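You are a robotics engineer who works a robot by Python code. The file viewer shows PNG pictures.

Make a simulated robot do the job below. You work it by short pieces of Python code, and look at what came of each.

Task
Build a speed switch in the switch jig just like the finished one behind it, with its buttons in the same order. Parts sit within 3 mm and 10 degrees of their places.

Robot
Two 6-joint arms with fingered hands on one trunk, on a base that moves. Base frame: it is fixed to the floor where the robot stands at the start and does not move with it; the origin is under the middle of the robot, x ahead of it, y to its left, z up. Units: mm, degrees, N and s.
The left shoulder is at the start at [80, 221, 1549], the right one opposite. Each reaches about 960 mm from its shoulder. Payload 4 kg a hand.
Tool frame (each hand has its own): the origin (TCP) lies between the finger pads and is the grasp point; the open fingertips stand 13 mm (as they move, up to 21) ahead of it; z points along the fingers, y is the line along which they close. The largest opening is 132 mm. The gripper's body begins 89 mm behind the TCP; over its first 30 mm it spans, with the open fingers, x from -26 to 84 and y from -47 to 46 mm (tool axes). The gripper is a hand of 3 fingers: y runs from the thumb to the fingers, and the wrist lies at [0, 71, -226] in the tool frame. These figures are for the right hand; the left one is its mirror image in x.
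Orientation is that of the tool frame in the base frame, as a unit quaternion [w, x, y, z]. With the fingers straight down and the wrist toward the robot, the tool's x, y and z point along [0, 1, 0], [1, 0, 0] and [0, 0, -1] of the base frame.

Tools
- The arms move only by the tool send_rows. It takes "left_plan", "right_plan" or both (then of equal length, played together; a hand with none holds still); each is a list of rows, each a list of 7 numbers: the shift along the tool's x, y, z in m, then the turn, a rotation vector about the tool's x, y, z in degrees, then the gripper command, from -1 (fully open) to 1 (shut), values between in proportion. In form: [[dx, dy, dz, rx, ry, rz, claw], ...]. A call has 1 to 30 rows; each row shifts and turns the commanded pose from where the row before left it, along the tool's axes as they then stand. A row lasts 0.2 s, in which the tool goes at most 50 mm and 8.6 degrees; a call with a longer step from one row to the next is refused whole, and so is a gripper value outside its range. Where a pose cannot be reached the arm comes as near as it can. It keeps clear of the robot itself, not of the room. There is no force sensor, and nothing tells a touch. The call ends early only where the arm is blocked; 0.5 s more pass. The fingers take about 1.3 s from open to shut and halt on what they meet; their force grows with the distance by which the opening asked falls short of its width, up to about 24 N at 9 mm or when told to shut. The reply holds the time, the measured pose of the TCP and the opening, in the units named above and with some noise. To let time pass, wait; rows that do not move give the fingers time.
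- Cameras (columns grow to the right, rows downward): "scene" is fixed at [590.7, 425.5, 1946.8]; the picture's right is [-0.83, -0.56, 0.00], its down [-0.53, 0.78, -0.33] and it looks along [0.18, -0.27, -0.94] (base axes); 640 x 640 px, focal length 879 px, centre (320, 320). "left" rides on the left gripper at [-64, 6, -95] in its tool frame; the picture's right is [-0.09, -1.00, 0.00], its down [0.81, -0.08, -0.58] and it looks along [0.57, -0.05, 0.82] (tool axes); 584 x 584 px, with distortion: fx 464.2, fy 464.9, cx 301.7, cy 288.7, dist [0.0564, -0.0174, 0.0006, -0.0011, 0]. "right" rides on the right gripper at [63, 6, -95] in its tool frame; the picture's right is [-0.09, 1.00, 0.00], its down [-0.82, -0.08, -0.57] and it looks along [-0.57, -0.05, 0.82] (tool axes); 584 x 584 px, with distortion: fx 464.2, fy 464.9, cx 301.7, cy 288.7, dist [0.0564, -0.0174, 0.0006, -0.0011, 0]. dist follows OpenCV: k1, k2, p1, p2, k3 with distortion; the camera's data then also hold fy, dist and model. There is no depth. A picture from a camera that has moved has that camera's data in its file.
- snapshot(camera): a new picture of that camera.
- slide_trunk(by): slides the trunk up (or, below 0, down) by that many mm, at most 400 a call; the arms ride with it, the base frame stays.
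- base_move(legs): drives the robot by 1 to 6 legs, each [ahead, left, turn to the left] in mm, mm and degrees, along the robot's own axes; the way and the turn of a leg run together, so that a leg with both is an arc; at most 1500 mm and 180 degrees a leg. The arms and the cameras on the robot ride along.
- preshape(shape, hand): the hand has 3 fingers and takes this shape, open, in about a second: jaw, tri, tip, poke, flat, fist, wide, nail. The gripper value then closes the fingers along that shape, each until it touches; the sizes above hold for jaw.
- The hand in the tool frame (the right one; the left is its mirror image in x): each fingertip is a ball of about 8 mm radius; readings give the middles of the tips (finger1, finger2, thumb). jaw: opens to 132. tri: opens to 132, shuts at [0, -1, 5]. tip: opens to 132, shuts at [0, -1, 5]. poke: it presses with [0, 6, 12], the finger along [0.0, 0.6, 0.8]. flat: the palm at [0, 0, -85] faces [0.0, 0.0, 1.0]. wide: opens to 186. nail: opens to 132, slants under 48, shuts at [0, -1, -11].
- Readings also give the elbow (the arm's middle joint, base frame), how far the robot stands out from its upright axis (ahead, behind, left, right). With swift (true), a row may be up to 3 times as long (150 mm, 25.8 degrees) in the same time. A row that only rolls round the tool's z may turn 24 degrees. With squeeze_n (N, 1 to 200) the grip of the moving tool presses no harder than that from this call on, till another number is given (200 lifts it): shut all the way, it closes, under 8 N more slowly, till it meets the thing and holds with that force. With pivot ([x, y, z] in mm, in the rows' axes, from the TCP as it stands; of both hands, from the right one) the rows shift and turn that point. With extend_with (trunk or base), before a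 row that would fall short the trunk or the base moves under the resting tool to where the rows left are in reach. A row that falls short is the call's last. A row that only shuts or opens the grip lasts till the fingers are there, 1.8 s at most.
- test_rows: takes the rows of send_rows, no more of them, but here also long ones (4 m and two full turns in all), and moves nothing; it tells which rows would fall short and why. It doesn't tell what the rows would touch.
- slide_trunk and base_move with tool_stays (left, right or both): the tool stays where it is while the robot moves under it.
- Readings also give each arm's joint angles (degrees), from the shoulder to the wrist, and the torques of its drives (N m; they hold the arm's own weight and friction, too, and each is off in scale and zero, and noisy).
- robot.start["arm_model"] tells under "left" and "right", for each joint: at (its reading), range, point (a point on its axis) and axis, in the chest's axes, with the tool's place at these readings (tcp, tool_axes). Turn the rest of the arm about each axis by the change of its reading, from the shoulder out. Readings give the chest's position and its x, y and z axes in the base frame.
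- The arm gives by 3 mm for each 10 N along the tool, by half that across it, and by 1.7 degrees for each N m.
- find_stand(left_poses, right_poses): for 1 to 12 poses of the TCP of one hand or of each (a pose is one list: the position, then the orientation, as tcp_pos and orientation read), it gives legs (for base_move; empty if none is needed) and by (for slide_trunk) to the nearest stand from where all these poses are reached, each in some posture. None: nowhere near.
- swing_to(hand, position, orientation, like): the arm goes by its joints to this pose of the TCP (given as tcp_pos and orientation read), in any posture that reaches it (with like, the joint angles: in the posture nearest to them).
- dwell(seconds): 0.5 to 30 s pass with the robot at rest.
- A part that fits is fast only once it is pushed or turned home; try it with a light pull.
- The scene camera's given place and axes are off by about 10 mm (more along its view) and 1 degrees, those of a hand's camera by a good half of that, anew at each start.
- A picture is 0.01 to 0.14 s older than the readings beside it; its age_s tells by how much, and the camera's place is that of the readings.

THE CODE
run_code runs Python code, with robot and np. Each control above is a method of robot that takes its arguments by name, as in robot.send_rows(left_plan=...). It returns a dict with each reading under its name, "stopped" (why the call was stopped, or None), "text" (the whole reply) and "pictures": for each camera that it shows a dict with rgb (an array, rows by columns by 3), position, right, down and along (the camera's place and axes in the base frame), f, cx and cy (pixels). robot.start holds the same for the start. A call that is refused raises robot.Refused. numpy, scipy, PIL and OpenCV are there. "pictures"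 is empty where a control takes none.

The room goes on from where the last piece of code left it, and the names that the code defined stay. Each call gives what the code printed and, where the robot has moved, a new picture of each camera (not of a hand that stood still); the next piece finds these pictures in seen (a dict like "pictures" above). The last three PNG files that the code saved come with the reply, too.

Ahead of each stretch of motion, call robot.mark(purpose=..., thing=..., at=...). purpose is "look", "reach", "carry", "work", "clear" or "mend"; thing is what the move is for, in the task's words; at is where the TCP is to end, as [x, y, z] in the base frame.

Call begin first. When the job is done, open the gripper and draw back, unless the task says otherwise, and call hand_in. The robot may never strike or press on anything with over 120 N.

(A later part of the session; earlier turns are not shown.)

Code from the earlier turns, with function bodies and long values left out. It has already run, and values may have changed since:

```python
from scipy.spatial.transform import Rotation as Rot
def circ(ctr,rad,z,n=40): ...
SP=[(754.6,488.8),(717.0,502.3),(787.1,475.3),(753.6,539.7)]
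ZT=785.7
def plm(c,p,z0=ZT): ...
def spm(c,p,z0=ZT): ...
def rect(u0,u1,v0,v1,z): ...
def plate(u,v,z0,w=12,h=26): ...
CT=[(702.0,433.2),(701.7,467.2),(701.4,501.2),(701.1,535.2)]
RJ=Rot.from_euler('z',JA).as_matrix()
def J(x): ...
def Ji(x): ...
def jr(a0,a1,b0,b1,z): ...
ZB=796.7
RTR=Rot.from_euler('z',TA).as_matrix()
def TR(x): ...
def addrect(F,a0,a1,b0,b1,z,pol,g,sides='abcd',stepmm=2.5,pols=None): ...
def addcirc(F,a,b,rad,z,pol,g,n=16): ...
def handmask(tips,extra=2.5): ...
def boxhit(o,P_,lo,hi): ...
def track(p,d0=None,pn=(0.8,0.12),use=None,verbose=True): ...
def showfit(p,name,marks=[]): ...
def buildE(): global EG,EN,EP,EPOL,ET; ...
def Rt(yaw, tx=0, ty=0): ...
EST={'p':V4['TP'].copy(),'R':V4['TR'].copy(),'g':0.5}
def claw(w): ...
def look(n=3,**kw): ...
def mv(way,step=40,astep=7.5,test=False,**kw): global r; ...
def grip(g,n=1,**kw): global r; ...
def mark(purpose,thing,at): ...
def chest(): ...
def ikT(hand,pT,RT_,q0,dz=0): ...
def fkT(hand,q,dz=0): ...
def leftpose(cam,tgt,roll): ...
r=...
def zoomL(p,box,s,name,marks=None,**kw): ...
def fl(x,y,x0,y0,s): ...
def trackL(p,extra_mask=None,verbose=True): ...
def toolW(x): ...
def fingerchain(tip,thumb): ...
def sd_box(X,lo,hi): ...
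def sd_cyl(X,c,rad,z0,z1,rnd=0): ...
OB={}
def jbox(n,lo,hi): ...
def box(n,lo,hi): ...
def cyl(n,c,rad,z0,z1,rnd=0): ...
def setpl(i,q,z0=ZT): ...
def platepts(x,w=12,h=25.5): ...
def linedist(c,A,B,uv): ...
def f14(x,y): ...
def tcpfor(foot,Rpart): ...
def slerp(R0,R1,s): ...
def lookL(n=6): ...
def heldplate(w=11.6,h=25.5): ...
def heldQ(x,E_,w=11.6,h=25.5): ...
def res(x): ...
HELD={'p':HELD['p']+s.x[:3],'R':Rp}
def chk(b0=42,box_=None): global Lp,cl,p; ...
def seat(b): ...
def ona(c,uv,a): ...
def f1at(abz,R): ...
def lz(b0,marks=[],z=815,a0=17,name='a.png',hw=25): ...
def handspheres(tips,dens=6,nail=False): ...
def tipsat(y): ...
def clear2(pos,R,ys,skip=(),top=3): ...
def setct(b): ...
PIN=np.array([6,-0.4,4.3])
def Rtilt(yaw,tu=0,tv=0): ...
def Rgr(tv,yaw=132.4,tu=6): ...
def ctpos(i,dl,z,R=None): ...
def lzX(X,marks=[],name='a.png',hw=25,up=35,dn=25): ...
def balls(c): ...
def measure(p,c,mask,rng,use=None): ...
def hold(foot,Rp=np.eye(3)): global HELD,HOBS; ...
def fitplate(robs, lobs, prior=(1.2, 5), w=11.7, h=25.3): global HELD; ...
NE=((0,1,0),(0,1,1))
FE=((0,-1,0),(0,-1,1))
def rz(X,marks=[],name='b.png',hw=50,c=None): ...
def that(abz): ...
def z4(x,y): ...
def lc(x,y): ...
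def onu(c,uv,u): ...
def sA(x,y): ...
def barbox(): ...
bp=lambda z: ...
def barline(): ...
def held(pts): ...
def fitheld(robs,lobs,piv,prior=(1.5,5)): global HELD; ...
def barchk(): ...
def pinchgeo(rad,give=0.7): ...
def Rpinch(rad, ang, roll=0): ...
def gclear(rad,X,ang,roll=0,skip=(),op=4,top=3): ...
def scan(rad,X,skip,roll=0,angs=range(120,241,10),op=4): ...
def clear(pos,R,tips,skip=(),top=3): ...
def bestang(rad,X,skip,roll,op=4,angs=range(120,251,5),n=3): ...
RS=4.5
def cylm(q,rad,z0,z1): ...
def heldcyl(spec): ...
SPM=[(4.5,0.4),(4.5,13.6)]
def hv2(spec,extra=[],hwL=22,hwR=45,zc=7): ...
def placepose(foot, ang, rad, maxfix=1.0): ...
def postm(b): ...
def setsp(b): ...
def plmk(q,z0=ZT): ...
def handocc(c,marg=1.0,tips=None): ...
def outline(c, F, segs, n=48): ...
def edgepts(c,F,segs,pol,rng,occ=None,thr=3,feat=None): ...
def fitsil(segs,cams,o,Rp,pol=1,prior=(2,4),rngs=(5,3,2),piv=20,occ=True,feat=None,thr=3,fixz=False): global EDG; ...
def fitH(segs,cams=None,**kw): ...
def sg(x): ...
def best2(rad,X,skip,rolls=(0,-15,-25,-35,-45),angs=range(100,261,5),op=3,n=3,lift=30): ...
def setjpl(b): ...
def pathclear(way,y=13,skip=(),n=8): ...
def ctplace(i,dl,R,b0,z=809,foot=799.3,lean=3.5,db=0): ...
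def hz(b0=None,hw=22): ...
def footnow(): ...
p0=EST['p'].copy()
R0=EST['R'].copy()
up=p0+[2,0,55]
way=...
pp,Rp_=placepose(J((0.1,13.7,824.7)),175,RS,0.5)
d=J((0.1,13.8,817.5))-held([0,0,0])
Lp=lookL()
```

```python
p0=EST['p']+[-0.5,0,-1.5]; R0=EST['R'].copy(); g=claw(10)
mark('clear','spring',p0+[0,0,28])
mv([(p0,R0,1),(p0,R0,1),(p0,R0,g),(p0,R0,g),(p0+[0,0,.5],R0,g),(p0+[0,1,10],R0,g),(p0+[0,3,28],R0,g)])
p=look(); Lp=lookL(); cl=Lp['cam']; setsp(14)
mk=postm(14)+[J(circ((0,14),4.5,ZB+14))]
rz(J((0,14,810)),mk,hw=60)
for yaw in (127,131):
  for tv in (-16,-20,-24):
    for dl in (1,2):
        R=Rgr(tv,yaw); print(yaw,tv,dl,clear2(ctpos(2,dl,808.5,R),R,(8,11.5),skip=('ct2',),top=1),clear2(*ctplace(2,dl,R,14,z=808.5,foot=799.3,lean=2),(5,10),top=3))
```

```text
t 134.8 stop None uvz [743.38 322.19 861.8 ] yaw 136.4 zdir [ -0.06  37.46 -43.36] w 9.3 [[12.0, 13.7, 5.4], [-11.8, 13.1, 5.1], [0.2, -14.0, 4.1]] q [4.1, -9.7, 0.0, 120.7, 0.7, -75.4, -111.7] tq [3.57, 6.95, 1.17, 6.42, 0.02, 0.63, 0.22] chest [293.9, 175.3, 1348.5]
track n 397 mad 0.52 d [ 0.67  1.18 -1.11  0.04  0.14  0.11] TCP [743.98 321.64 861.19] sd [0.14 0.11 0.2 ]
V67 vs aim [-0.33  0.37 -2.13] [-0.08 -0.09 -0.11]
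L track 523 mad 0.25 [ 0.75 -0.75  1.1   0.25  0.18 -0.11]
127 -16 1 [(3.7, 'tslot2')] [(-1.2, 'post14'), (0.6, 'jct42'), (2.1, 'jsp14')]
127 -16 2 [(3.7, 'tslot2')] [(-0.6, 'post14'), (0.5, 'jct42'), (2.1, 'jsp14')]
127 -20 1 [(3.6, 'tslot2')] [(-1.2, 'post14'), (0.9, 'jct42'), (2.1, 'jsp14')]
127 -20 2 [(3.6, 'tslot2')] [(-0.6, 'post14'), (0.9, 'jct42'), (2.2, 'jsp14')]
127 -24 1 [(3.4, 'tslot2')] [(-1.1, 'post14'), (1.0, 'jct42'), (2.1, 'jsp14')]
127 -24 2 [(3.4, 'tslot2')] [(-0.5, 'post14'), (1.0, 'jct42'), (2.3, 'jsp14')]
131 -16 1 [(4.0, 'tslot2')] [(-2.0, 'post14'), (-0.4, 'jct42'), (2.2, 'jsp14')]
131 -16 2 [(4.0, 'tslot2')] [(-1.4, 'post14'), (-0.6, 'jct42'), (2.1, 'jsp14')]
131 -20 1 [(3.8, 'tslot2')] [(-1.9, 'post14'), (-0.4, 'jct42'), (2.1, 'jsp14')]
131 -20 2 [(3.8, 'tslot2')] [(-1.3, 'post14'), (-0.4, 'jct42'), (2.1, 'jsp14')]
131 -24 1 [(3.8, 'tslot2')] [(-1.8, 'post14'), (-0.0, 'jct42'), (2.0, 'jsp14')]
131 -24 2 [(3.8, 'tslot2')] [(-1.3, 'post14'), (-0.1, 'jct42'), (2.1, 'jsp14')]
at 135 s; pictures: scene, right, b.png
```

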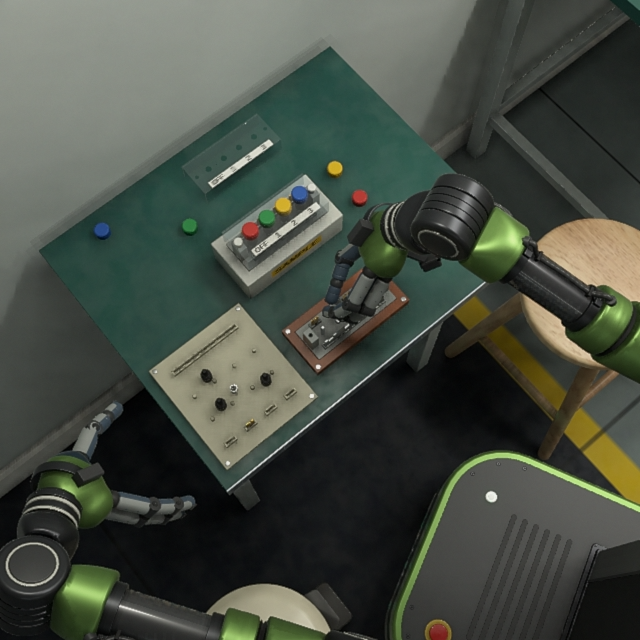

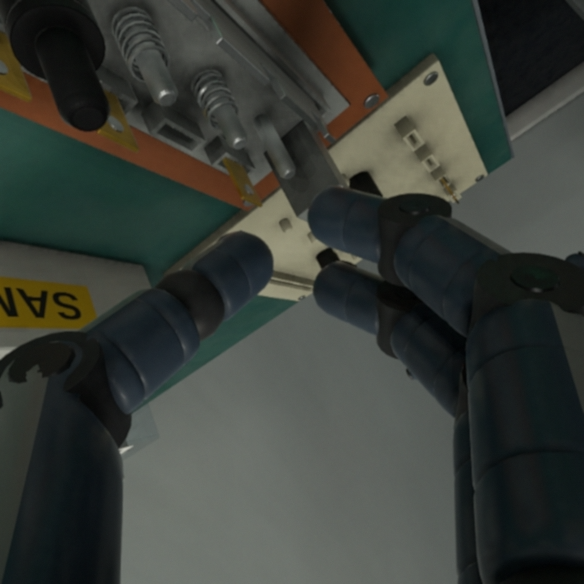

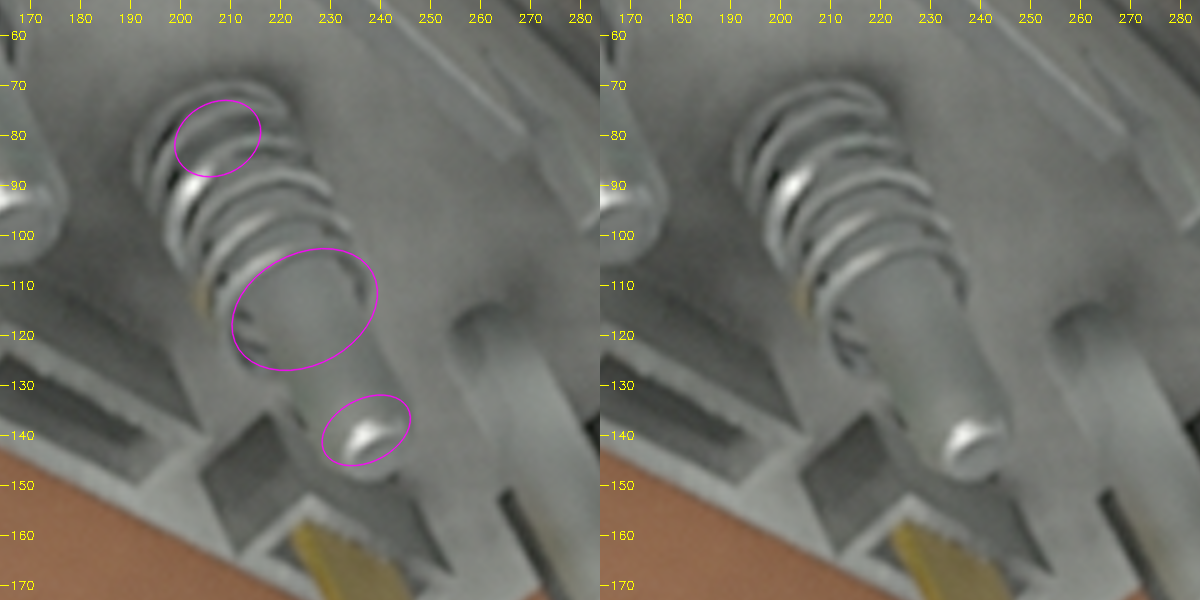

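```python
Rg=Rgr(-24,126); g=claw(7)
way=[(EST['p']+[-5,25,5],slerp(EST['R'],Rg,0.2),g),(ctpos(2,-22,853),Rg,g),(ctpos(2,2,834),Rg,g,22),(ctpos(2,2,822),Rg,g,7)]
print(pathclear(way,y=11.5))
mark('reach','contact',ctpos(2,2,809))
mv(way)
p=look(); Lp=lookL(); cl=Lp['cam']; print('pinch',toolW(PIN),CT[2])
mk=[plate(*CT[2],ZT,11.7,25)]
lzX(np.array([*CT[2],812]),mk+balls(cl),hw=50,up=60,dn=50); rz([*CT[2],805],mk,hw=60)
```

```text
[(23.8, 'post14'), (18.1, 'pillarL'), (11.1, 'ct2'), (5.0, 'ct2')]
t 137.0 stop None uvz [706.31 503.4  829.7 ] yaw 112.9 zdir [ -5.77  23.06 -52.14] w 7.7 [[12.3, 11.9, 5.1], [-11.7, 11.3, 5.2], [0.1, -13.1, 3.8]] q [-26.4, 15.2, 0.0, 92.2, -19.8, -102.8, -76.5] tq [3.1, 14.66, 1.07, 5.9, -0.42, 0.33, 0.36] chest [295.0, 176.3, 1348.6]
track n 131 mad 0.20 d [-0.18  0.37  1.88  0.09 -0.07 -0.08] TCP [705.47 505.99 829.39] sd [0.21 0.38 0.37]
V68 vs aim [-0.97  0.82  2.36] [-0.07 -0.34 -0.12]
L track 414 mad 0.23 [ 0.78 -0.67  0.96  0.27  0.15 -0.11]
pinch [700.46 504.02 824.33] (701.4, 501.2)
at 137 s; pictures: scene, right, a.png, b.png
```

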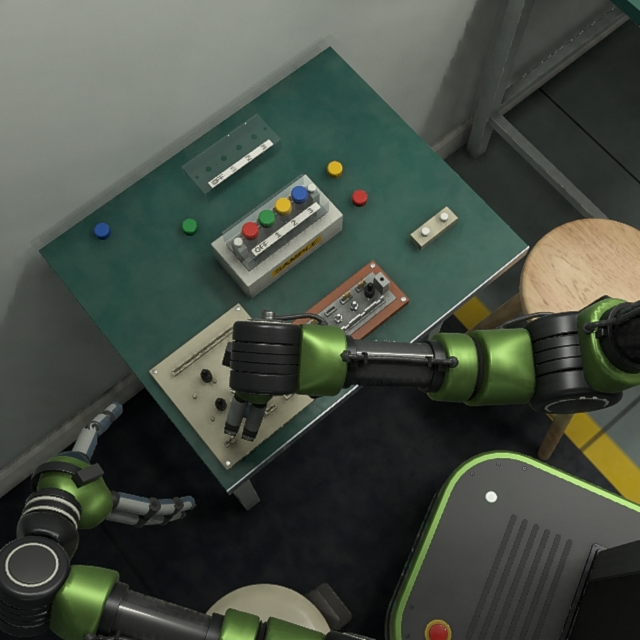

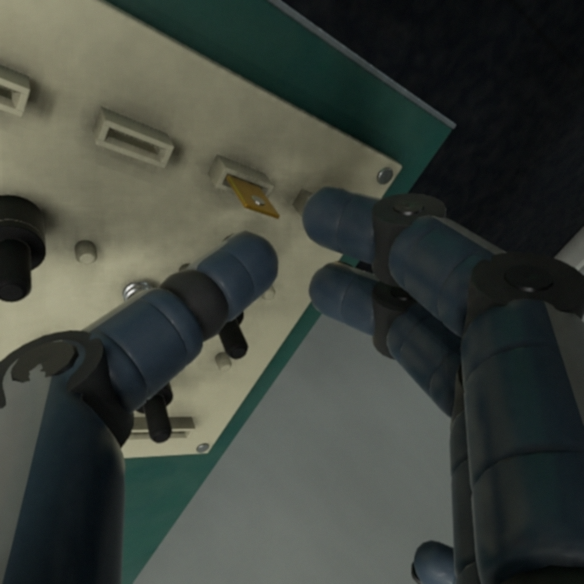

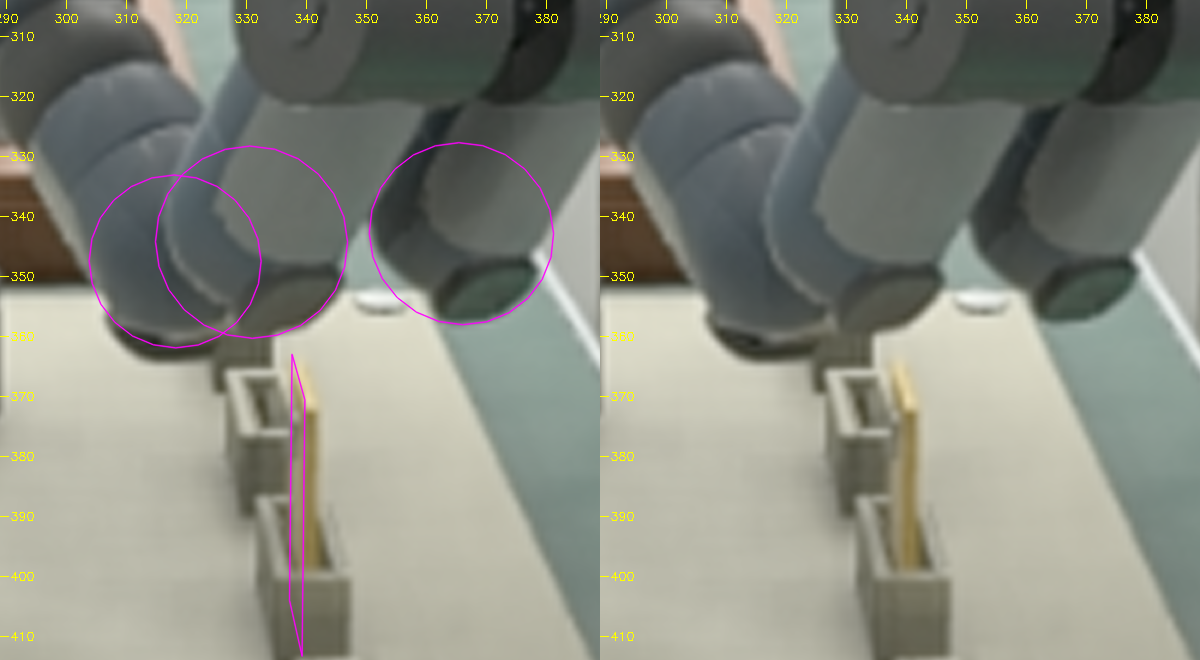

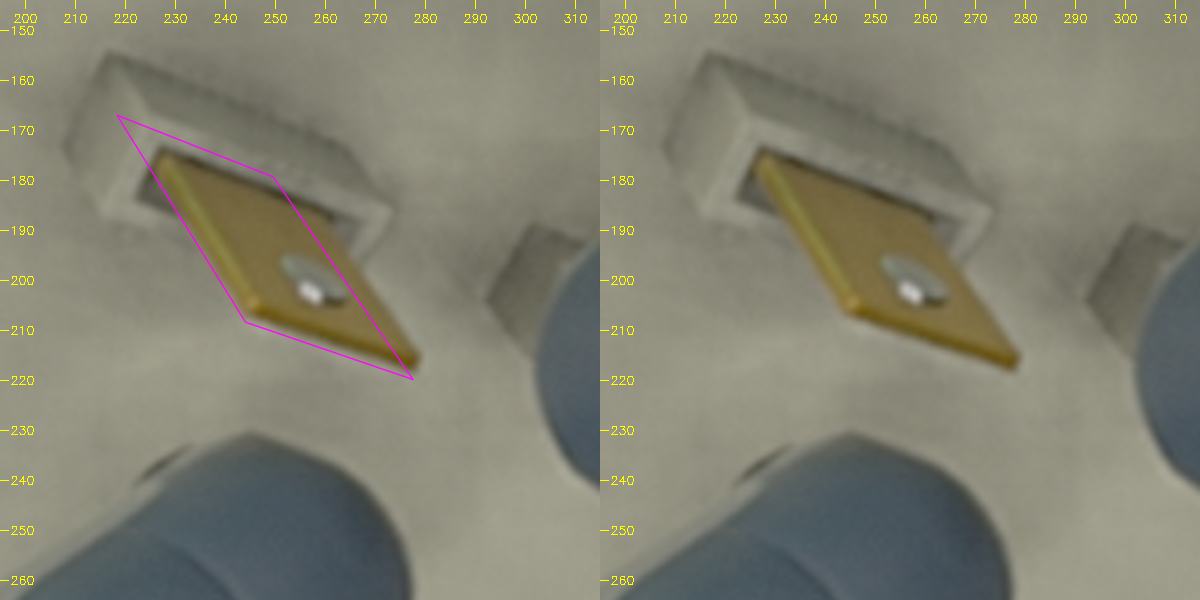

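```python
CT[2]=(700.9,501.5)
mv([(ctpos(2,1.8,817)+[0.4,0,0],Rg,g,9),(ctpos(2,1.8,809)+[0.4,0,0],Rg,g,4.5)])
p=look(); Lp=lookL(); cl=Lp['cam']; print('pinch',toolW(PIN),CT[2])
mk=[plate(*CT[2],ZT,11.7,24.7)]
lzX(np.array([*CT[2],812]),mk+balls(cl),hw=50,up=60,dn=50); rz([*CT[2],805],mk,hw=60)
```

```text
t 137.9 stop None uvz [707.2 504.6 814.1] yaw 112.9 zdir [ -6.32  23.39 -51.93] w 7.7 [[12.3, 11.9, 5.1], [-11.7, 11.3, 5.2], [0.1, -13.1, 3.8]] q [-26.1, 14.8, 0.0, 90.1, -19.1, -100.4, -75.8] tq [2.31, 13.28, 1.56, 5.84, -0.52, 0.46, 0.17] chest [295.1, 176.3, 1348.6]
track n 126 mad 0.16 d [ 0.18  0.48  0.16  0.03 -0.01 -0.03] TCP [706.3  504.75 814.18] sd [0.19 0.37 0.36]
V69 vs aim [-0.04 -0.52  0.15] [ 0.2   0.29 -0.04]
L track 430 mad 0.21 [ 0.61 -0.99  1.07  0.27  0.13 -0.09]
pinch [701.23 502.8  809.17] (700.9, 501.5)
at 138 s; pictures: scene, right, a.png, b.png
```

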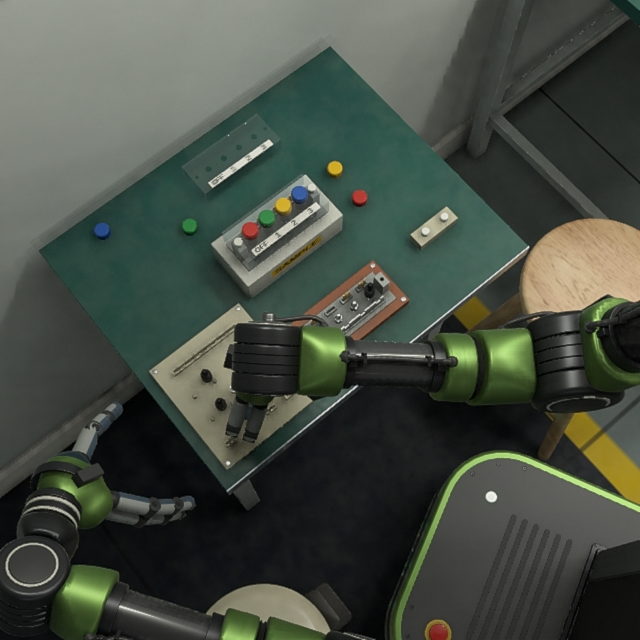

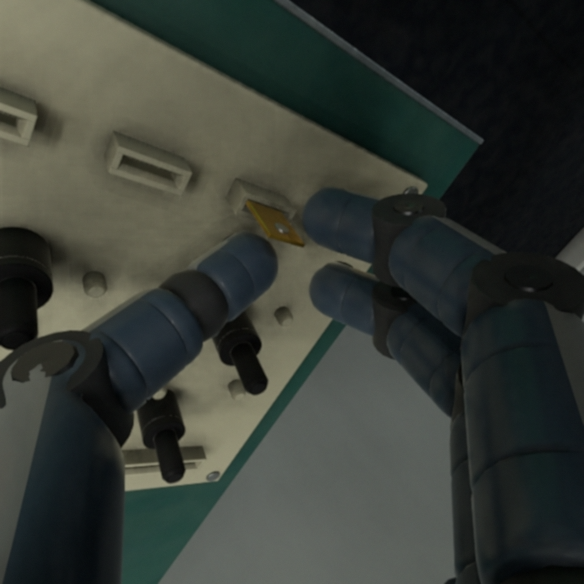

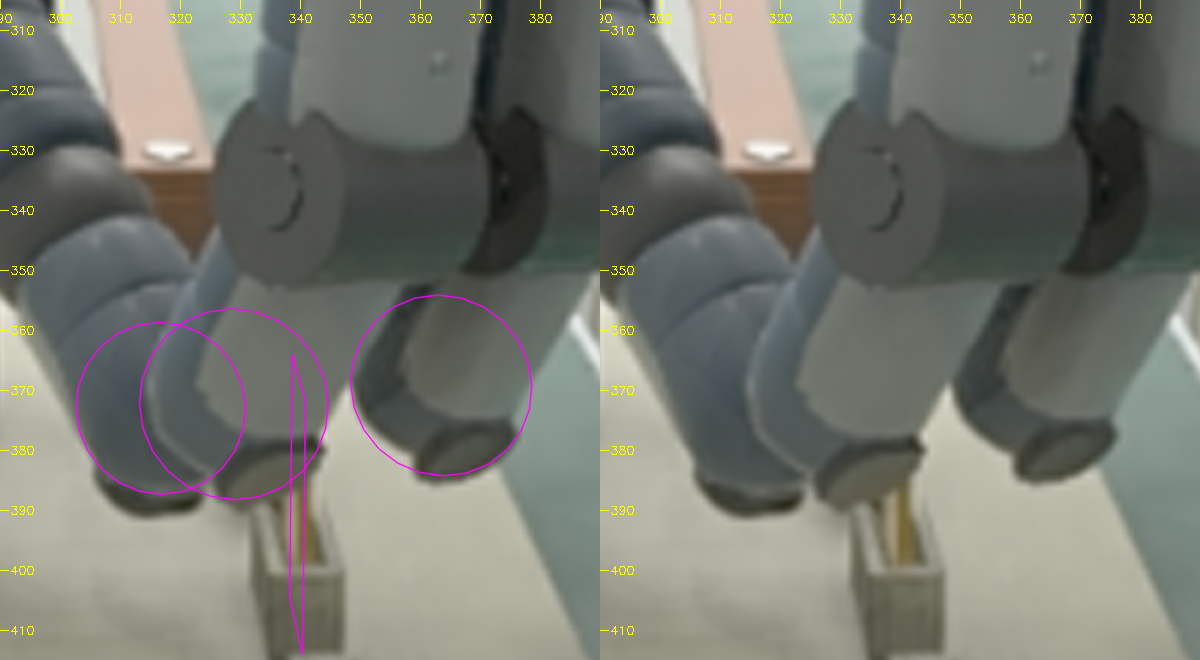

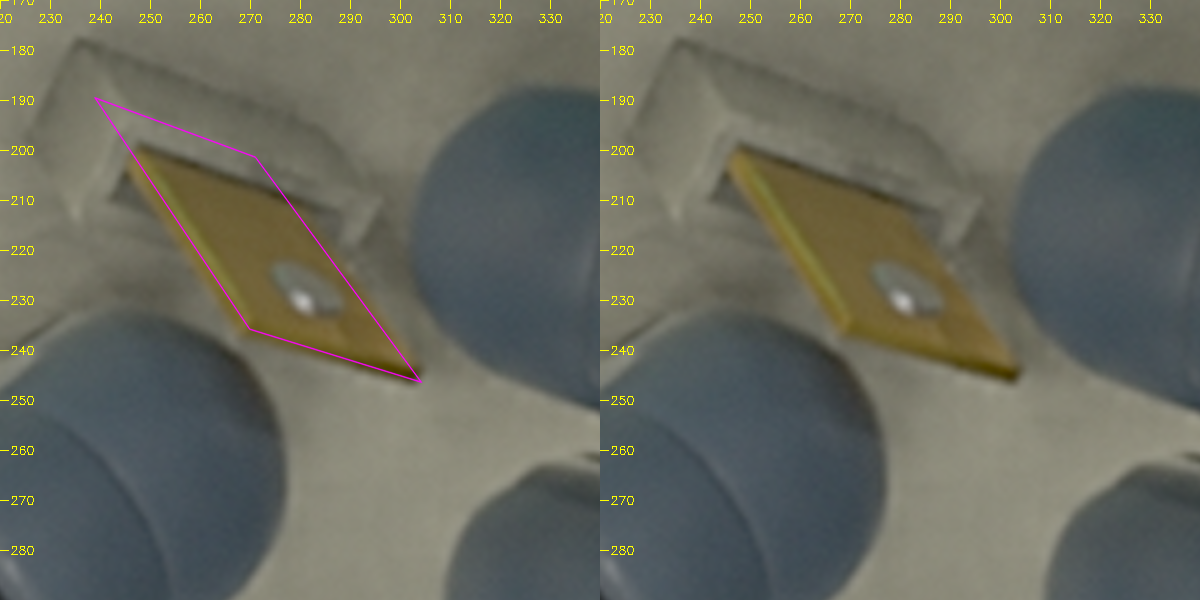

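```python
e=EST['p']+[0,0.5,-1.0]; R=EST['R'].copy()
mv([(e,R,g),(e,R,1),(e,R,1)],squeeze_n=7)
p=look(); print('pinch',toolW(PIN))
hold([*CT[2],ZT],Rot.from_euler('xy',[3,-1],degrees=True).as_matrix()@RTR); OB.pop('ct2')
e=EST['p'].copy(); R=EST['R'].copy()
mark('carry','contact',J((17,14,828)))
mv([(e+[-0.5,0.5,10],R,1,5),(e+[-0.7,0.5,42],R,1,16)])
p=look(); Lp=lookL(); cl=Lp['cam']; hz(hw=30)
```

```text
t 139.2 stop None uvz [706.71 504.87 813.3 ] yaw 112.9 zdir [ -6.32  23.39 -51.93] w 0.0 [[12.0, 4.0, 5.2], [-12.0, 4.1, 3.3], [0.0, -4.3, 3.5]] q [-26.1, 14.8, 0.0, 90.0, -19.1, -100.2, -75.8] tq [3.32, 13.2, 1.79, 5.57, -0.51, 0.27, 0.37] chest [295.0, 176.3, 1348.6]
track n 125 mad 0.19 d [-0.34  0.49  0.63  0.07 -0.04 -0.02] TCP [705.92 505.45 812.1 ] sd [0.18 0.36 0.34]
V70 vs aim [-0.38  0.2  -1.08] [-0.06 -0.15 -0.05]
pinch [700.86 503.5  807.08]
t 141.0 stop None uvz [706.73 506.55 853.7 ] yaw 112.9 zdir [ -6.32  23.39 -51.93] w 0.0 [[12.0, 4.0, 5.2], [-12.0, 4.1, 3.3], [0.0, -4.3, 3.5]] q [-26.3, 16.2, 0.0, 94.9, -19.6, -106.2, -77.8] tq [3.36, 15.37, 1.84, 5.26, -0.47, 0.35, 0.23] chest [295.1, 176.3, 1348.6]
track n 112 mad 0.20 d [ 0.01  0.53 -0.41  0.01  0.02  0.08] TCP [705.99 506.21 852.79] sd [0.26 0.4  0.39]
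V71 vs aim [ 0.77  0.25 -1.31] [-0.03  0.17  0.12]
L track 437 mad 0.29 [ 0.56 -0.76  1.01  0.24  0.16 -0.07]
foot [-37.75 198.31 826.41] top [-38.11 197.02 851.37]
at 141 s; pictures: scene, right, a.png, b.png
```

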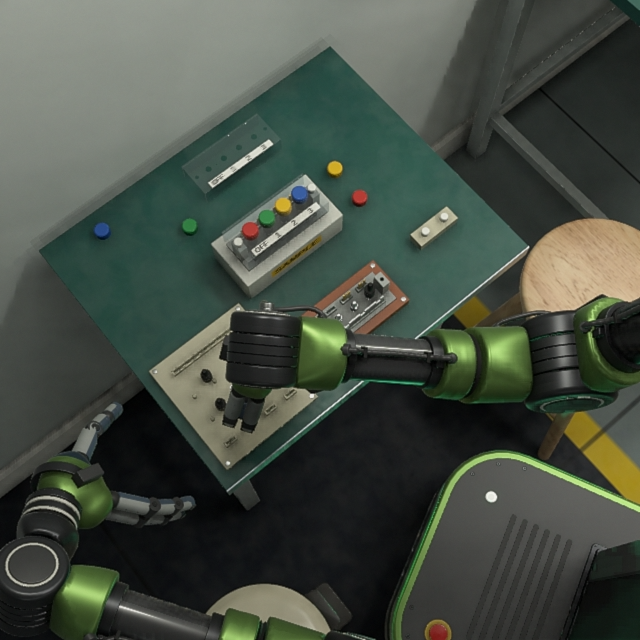

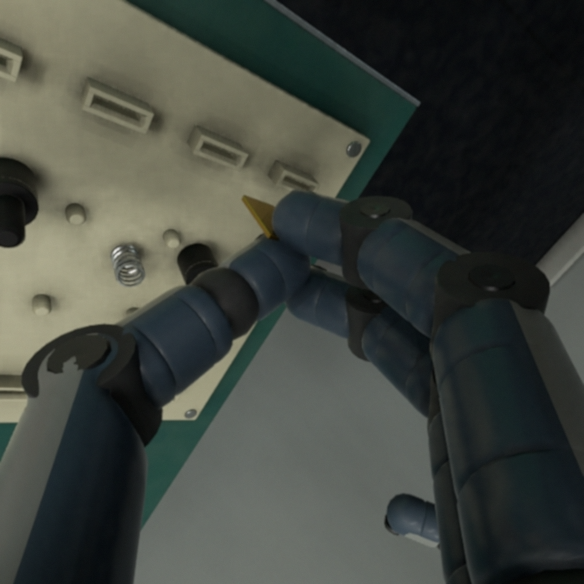

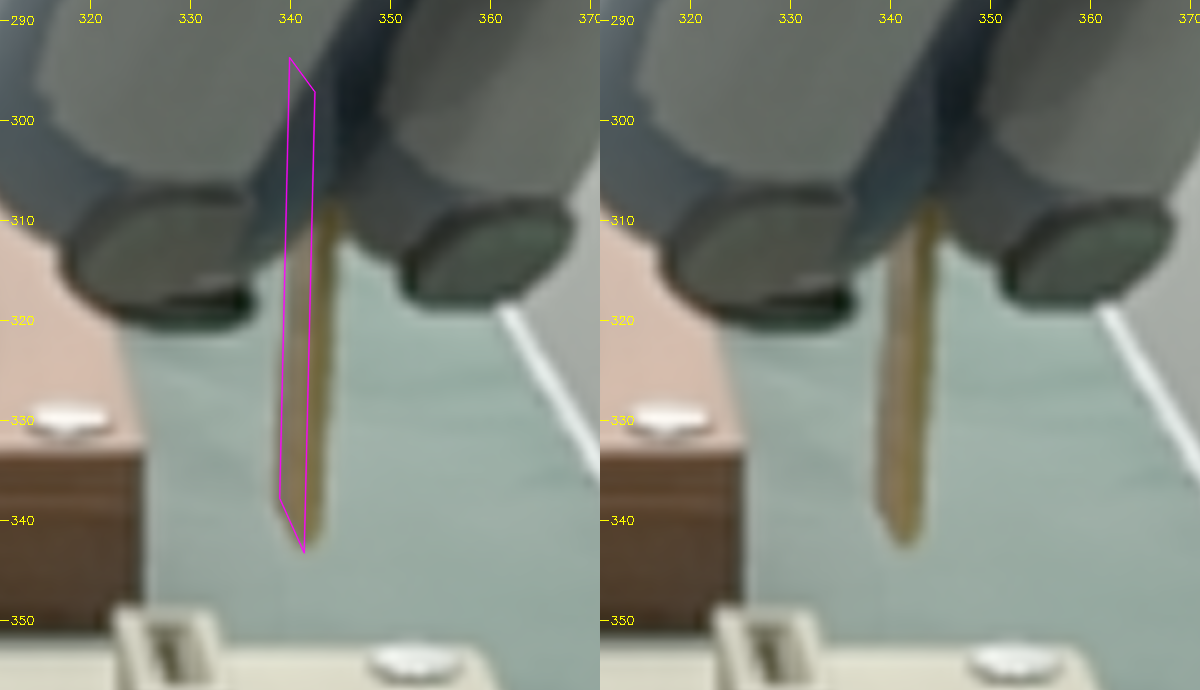

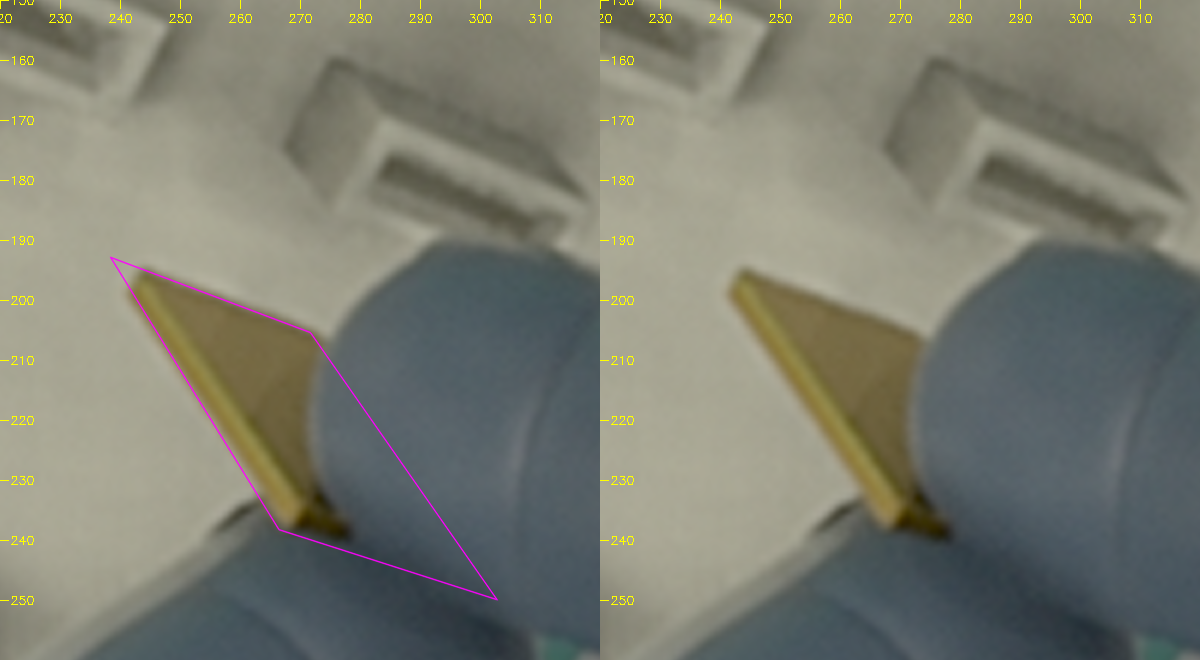

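```python
robs=[('pt',(0,-1,0),(242.8,197.0)),('pt',(0,-1,1),(269.7,236.6)),('ln',((-1,-1,0),(-1,1,0)),(273.3,205.5)),('ln',((0,-1,1),(0,1,1)),(277,238.9))]
lobs=[(Lp,'ln',NE,(343.9,311)),(Lp,'pt',(0,1,0),(342.1,342.6)),(Lp,'ln',FE,(340.7,313)),(Lp,'pt',(0,-1,0),(339.5,338.3))]
fitplate(robs,lobs,h=24.7); hz(hw=30)
Rh=EST['R']@HELD['R']; print('plate euler',Rot.from_matrix(RJ.T@Rh).as_euler('xyz',degrees=True),'pinch in plate',(PIN-HELD['p'])@HELD['R'])
for x_,lean,yw,db,fz in [(0,2,0,0,799.5),(1,2,-2,0,800),(1,3,-2,0,800.5),(1,3,-3,0.3,801)]:
    Rc=RJ@Rot.from_euler('xyz',[x_,lean,yw],degrees=True).as_matrix(); pos,R=tcpfor(J((17,14+db,fz)),Rc)
    print(lean,yw,db,fz,clear(pos,R,r['right_fingertips']),clear(pos,R,tipsat(9.5)),ikT('right',pos+[0,0,35],R,r['right_joint angles'])[0])
```

```text
fit [ 0.09  1.19 -0.16  2.55 -2.54  1.61] [ 0.8 -1.1  0.1 -0.2  0.7  0.2  0.4  0.7  0.2  1.1  1.7  0.7  0.1  1.  -0.1  0.5 -0.5  0.3]
foot [-37.57 199.99 827.11] top [-39.03 197.57 851.95]
plate euler [ 5.46 -3.5   1.54] pinch in plate [ 1.13  2.29 20.52]
2 0 0 799.5 [(0.7, 'post14'), (2.2, 'jsp14'), (5.3, 'slot14')] [(0.4, 'post14'), (2.1, 'jct42'), (3.0, 'jsp14')] [  -4.36   10.14    0.    104.58  -19.55 -110.96 -100.72]
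2 -2 0 800 [(0.8, 'post14'), (2.4, 'jsp14'), (5.9, 'slot14')] [(0.7, 'post14'), (3.2, 'jct42'), (3.6, 'jsp14')] [  -3.83    9.71    0.    105.18  -18.73 -111.2   -98.86]
3 -2 0 800.5 [(1.3, 'post14'), (2.8, 'jsp14'), (6.3, 'slot14')] [(1.2, 'post14'), (3.8, 'jct42'), (4.3, 'jsp14')] [  -3.51   10.28    0.    104.47  -18.24 -111.86  -99.17]
3 -3 0.3 801 [(1.6, 'post14'), (3.2, 'jsp14'), (6.8, 'slot14')] [(1.7, 'post14'), (4.2, 'jct42'), (5.0, 'jsp14')] [  -3.54   10.26    0.    104.58  -18.33 -112.24  -98.25]
at 141 s; pictures: a.png, b.png
```

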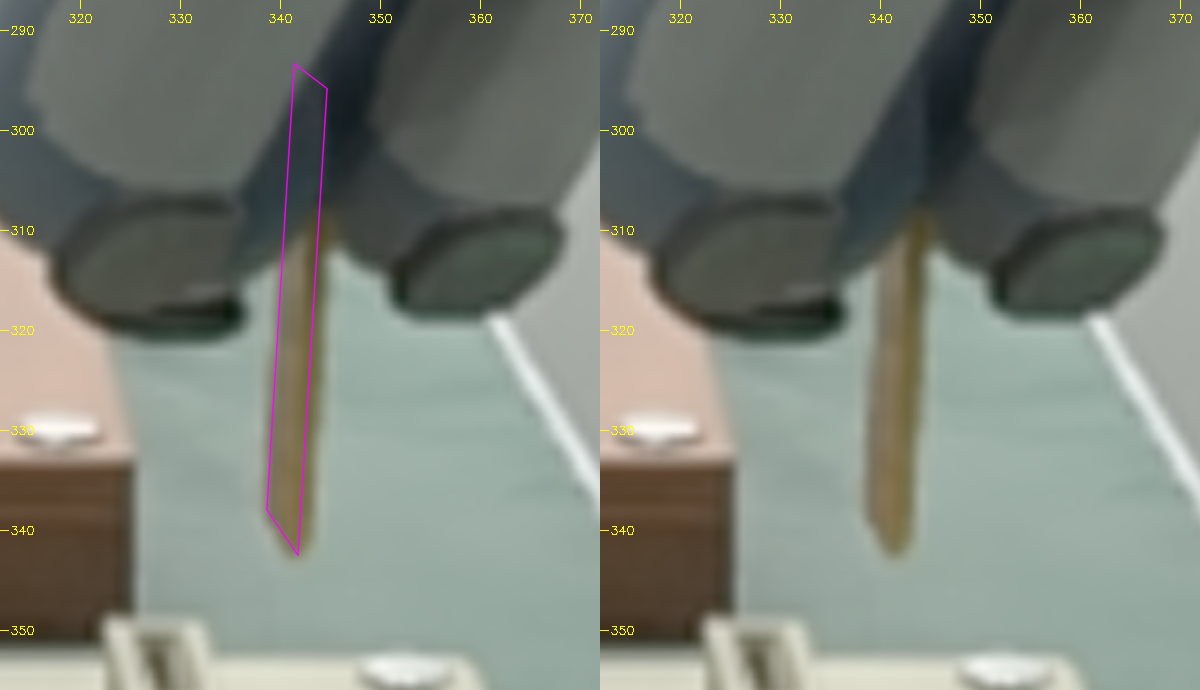

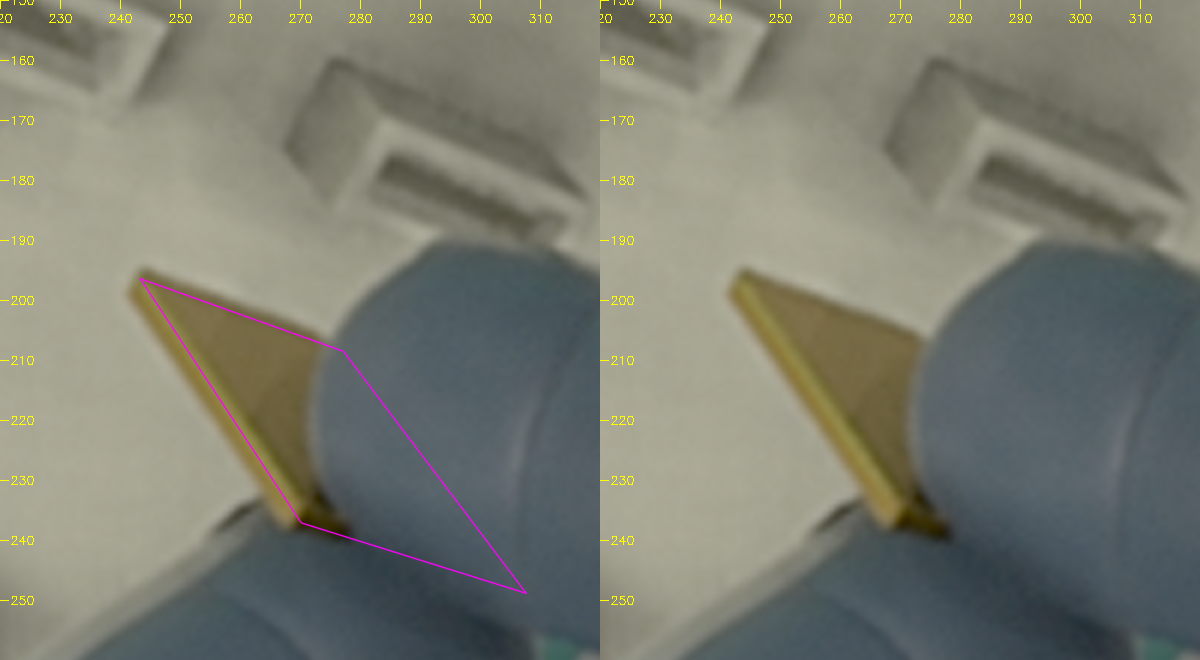

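```python
Rc=RJ@Rot.from_euler('xyz',[1.0,2.0,-1],degrees=True).as_matrix()
pos,R=tcpfor(J((17,14,812)),Rc); pos=pos+[-1.2,-1.5,-1]
way=[((714,470,863),slerp(EST['R'],R,0.15),1),((pos[0],pos[1]+18,861),R,1),((pos[0],pos[1]+1,853),R,1,25),((pos[0],pos[1],845),R,1,10),(pos,R,1,5)]
print(pos,pathclear(way,y=5)); 
for w in way: print(ikT('right',w[0],w[1],r['right_joint angles'])[0][5], np.array(w[0])+w[1]@HELD['p'])
mv(way)
p=look(); Lp=lookL(); cl=Lp['cam']; hz(14)
```

```text
[763.27 320.84 835.84] [(38.0, 'pls2'), (18.3, 'pillarL'), (17.6, 'post14'), (10.0, 'post14'), (3.0, 'post14')]
-108.69853438577289 [708.69 467.44 837.42]
-111.31378825864672 [755.8  334.82 836.16]
-109.9137406330819 [755.8  317.82 828.16]
-108.67779563173974 [755.8  316.82 820.16]
-107.27550311037383 [755.8  316.82 811.  ]
t 143.2 stop None uvz [763.87 319.16 837.5 ] yaw 107.1 zdir [-10.14  19.33 -52.98] w 0.0 [[11.8, 4.2, 3.6], [-12.0, 4.1, 3.3], [0.0, -4.3, 3.5]] q [-3.5, 8.2, 0.0, 103.7, -18.4, -107.8, -99.0] tq [2.56, 10.62, 1.87, 5.06, -0.34, 0.34, 0.32] chest [294.1, 174.6, 1348.0]
track n 334 mad 0.27 d [ 1.47  0.72  1.42 -0.04  0.16  0.16] TCP [764.23 319.98 838.31] sd [0.13 0.15 0.17]
V72 vs aim [ 0.96 -0.85  2.47] [-0.24  0.13 -0.04]
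L track 520 mad 0.26 [ 0.93 -0.71  0.99  0.25  0.19 -0.11]
foot [ 16.68  11.55 813.5 ] top [ 17.61  11.2  838.48]
at 143 s; pictures: scene, right, a.png, b.png
```

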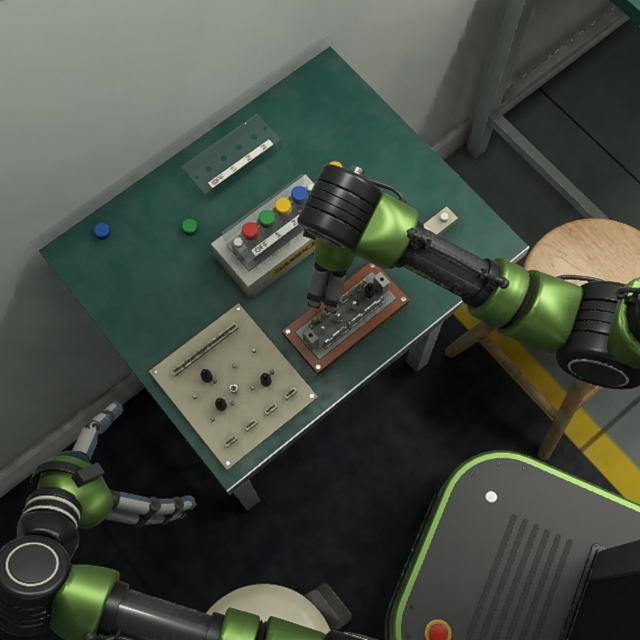

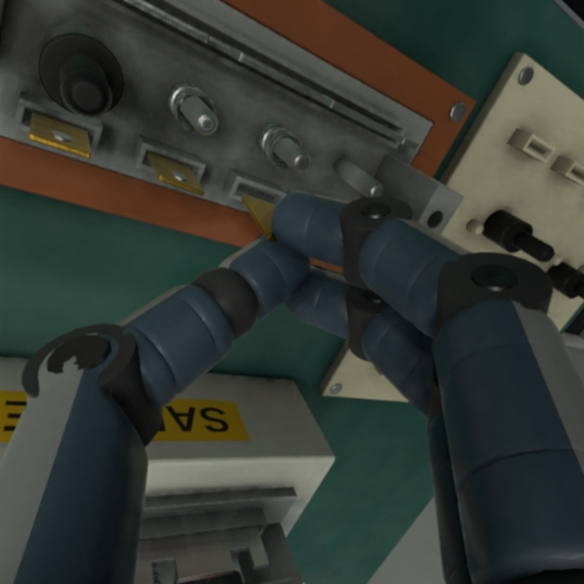

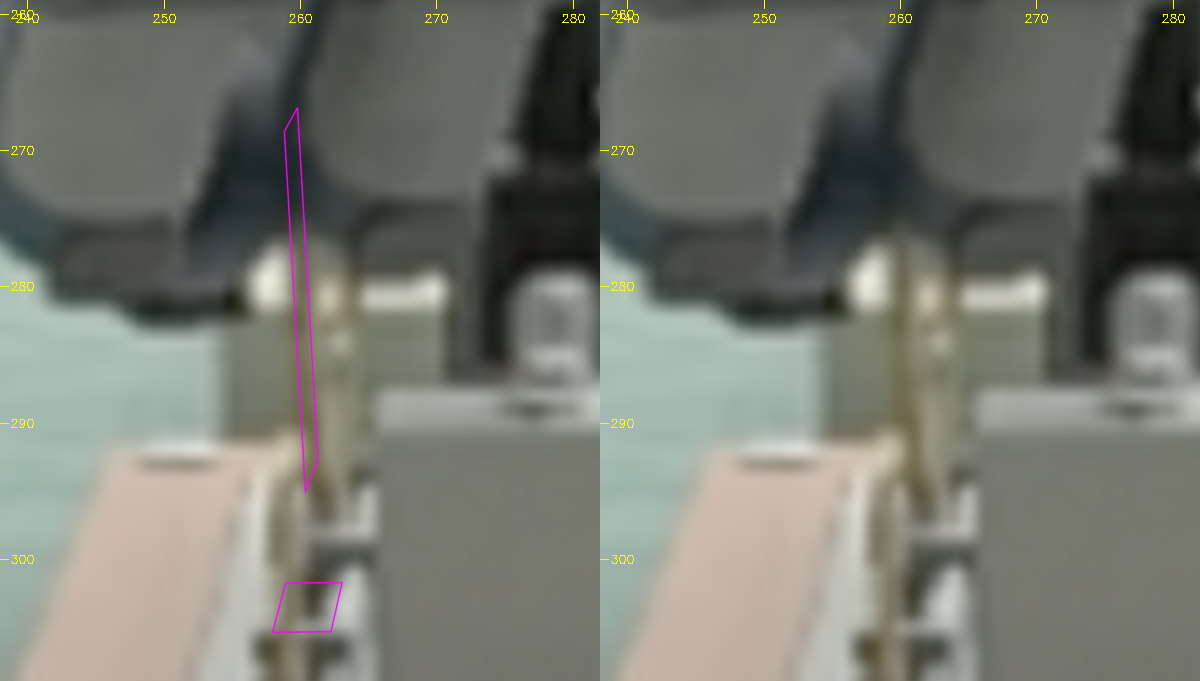

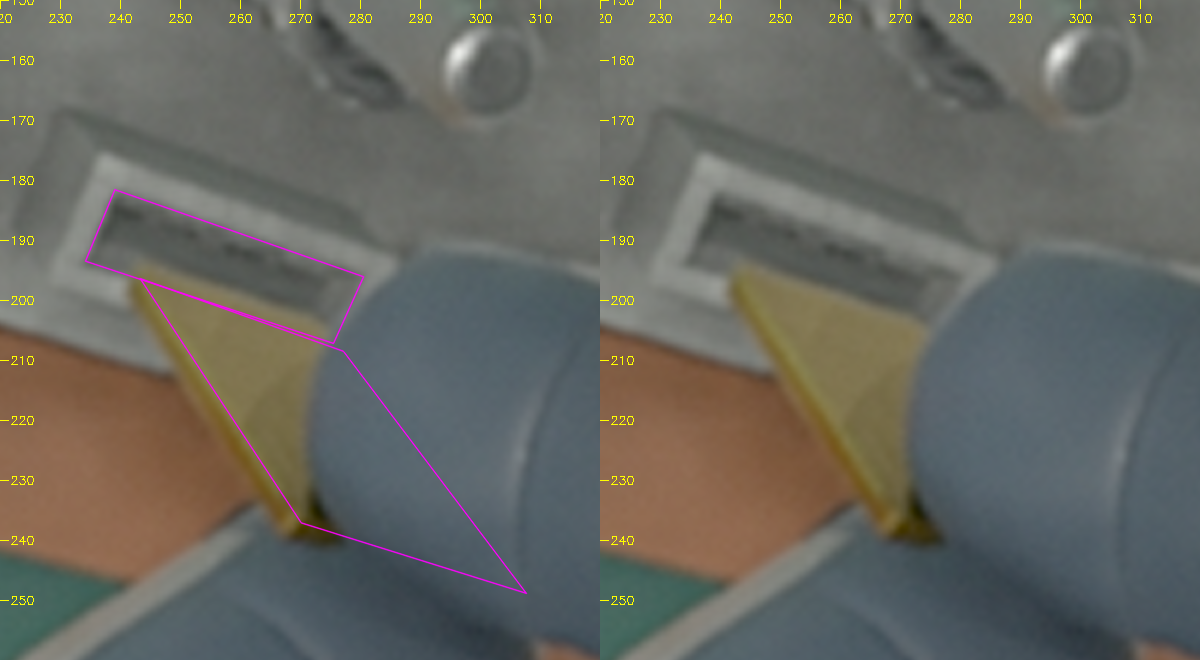

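```python
d=J((17,14,807.3))-footnow()
mv([(EST['p']+d*[1,1,.5],EST['R'],1),(EST['p']+d,EST['R'],1)])
p=look(); Lp=lookL(); cl=Lp['cam']; hz(14)
```

```text
t 144.0 stop None uvz [764.02 322.54 831.2 ] yaw 107.1 zdir [-10.14  19.33 -52.98] w 0.0 [[11.8, 4.2, 3.6], [-12.0, 4.1, 3.3], [0.0, -4.3, 3.5]] q [-3.8, 8.2, 0.0, 102.5, -18.3, -106.8, -98.3] tq [2.93, 11.5, 0.95, 4.66, -0.34, 0.39, 0.17] chest [294.2, 174.6, 1348.0]
track n 326 mad 0.29 d [ 0.25  0.53  0.55 -0.07  0.12  0.09] TCP [764.54 322.56 831.03] sd [0.12 0.14 0.16]
V73 vs aim [ 0.01  0.12 -1.08] [-0.    0.03  0.03]
L track 495 mad 0.25 [ 0.7  -0.66  0.77  0.21  0.17 -0.1 ]
foot [ 17.    14.12 806.22] top [ 17.94  13.77 831.2 ]
at 144 s; pictures: scene, right, a.png, b.png
```

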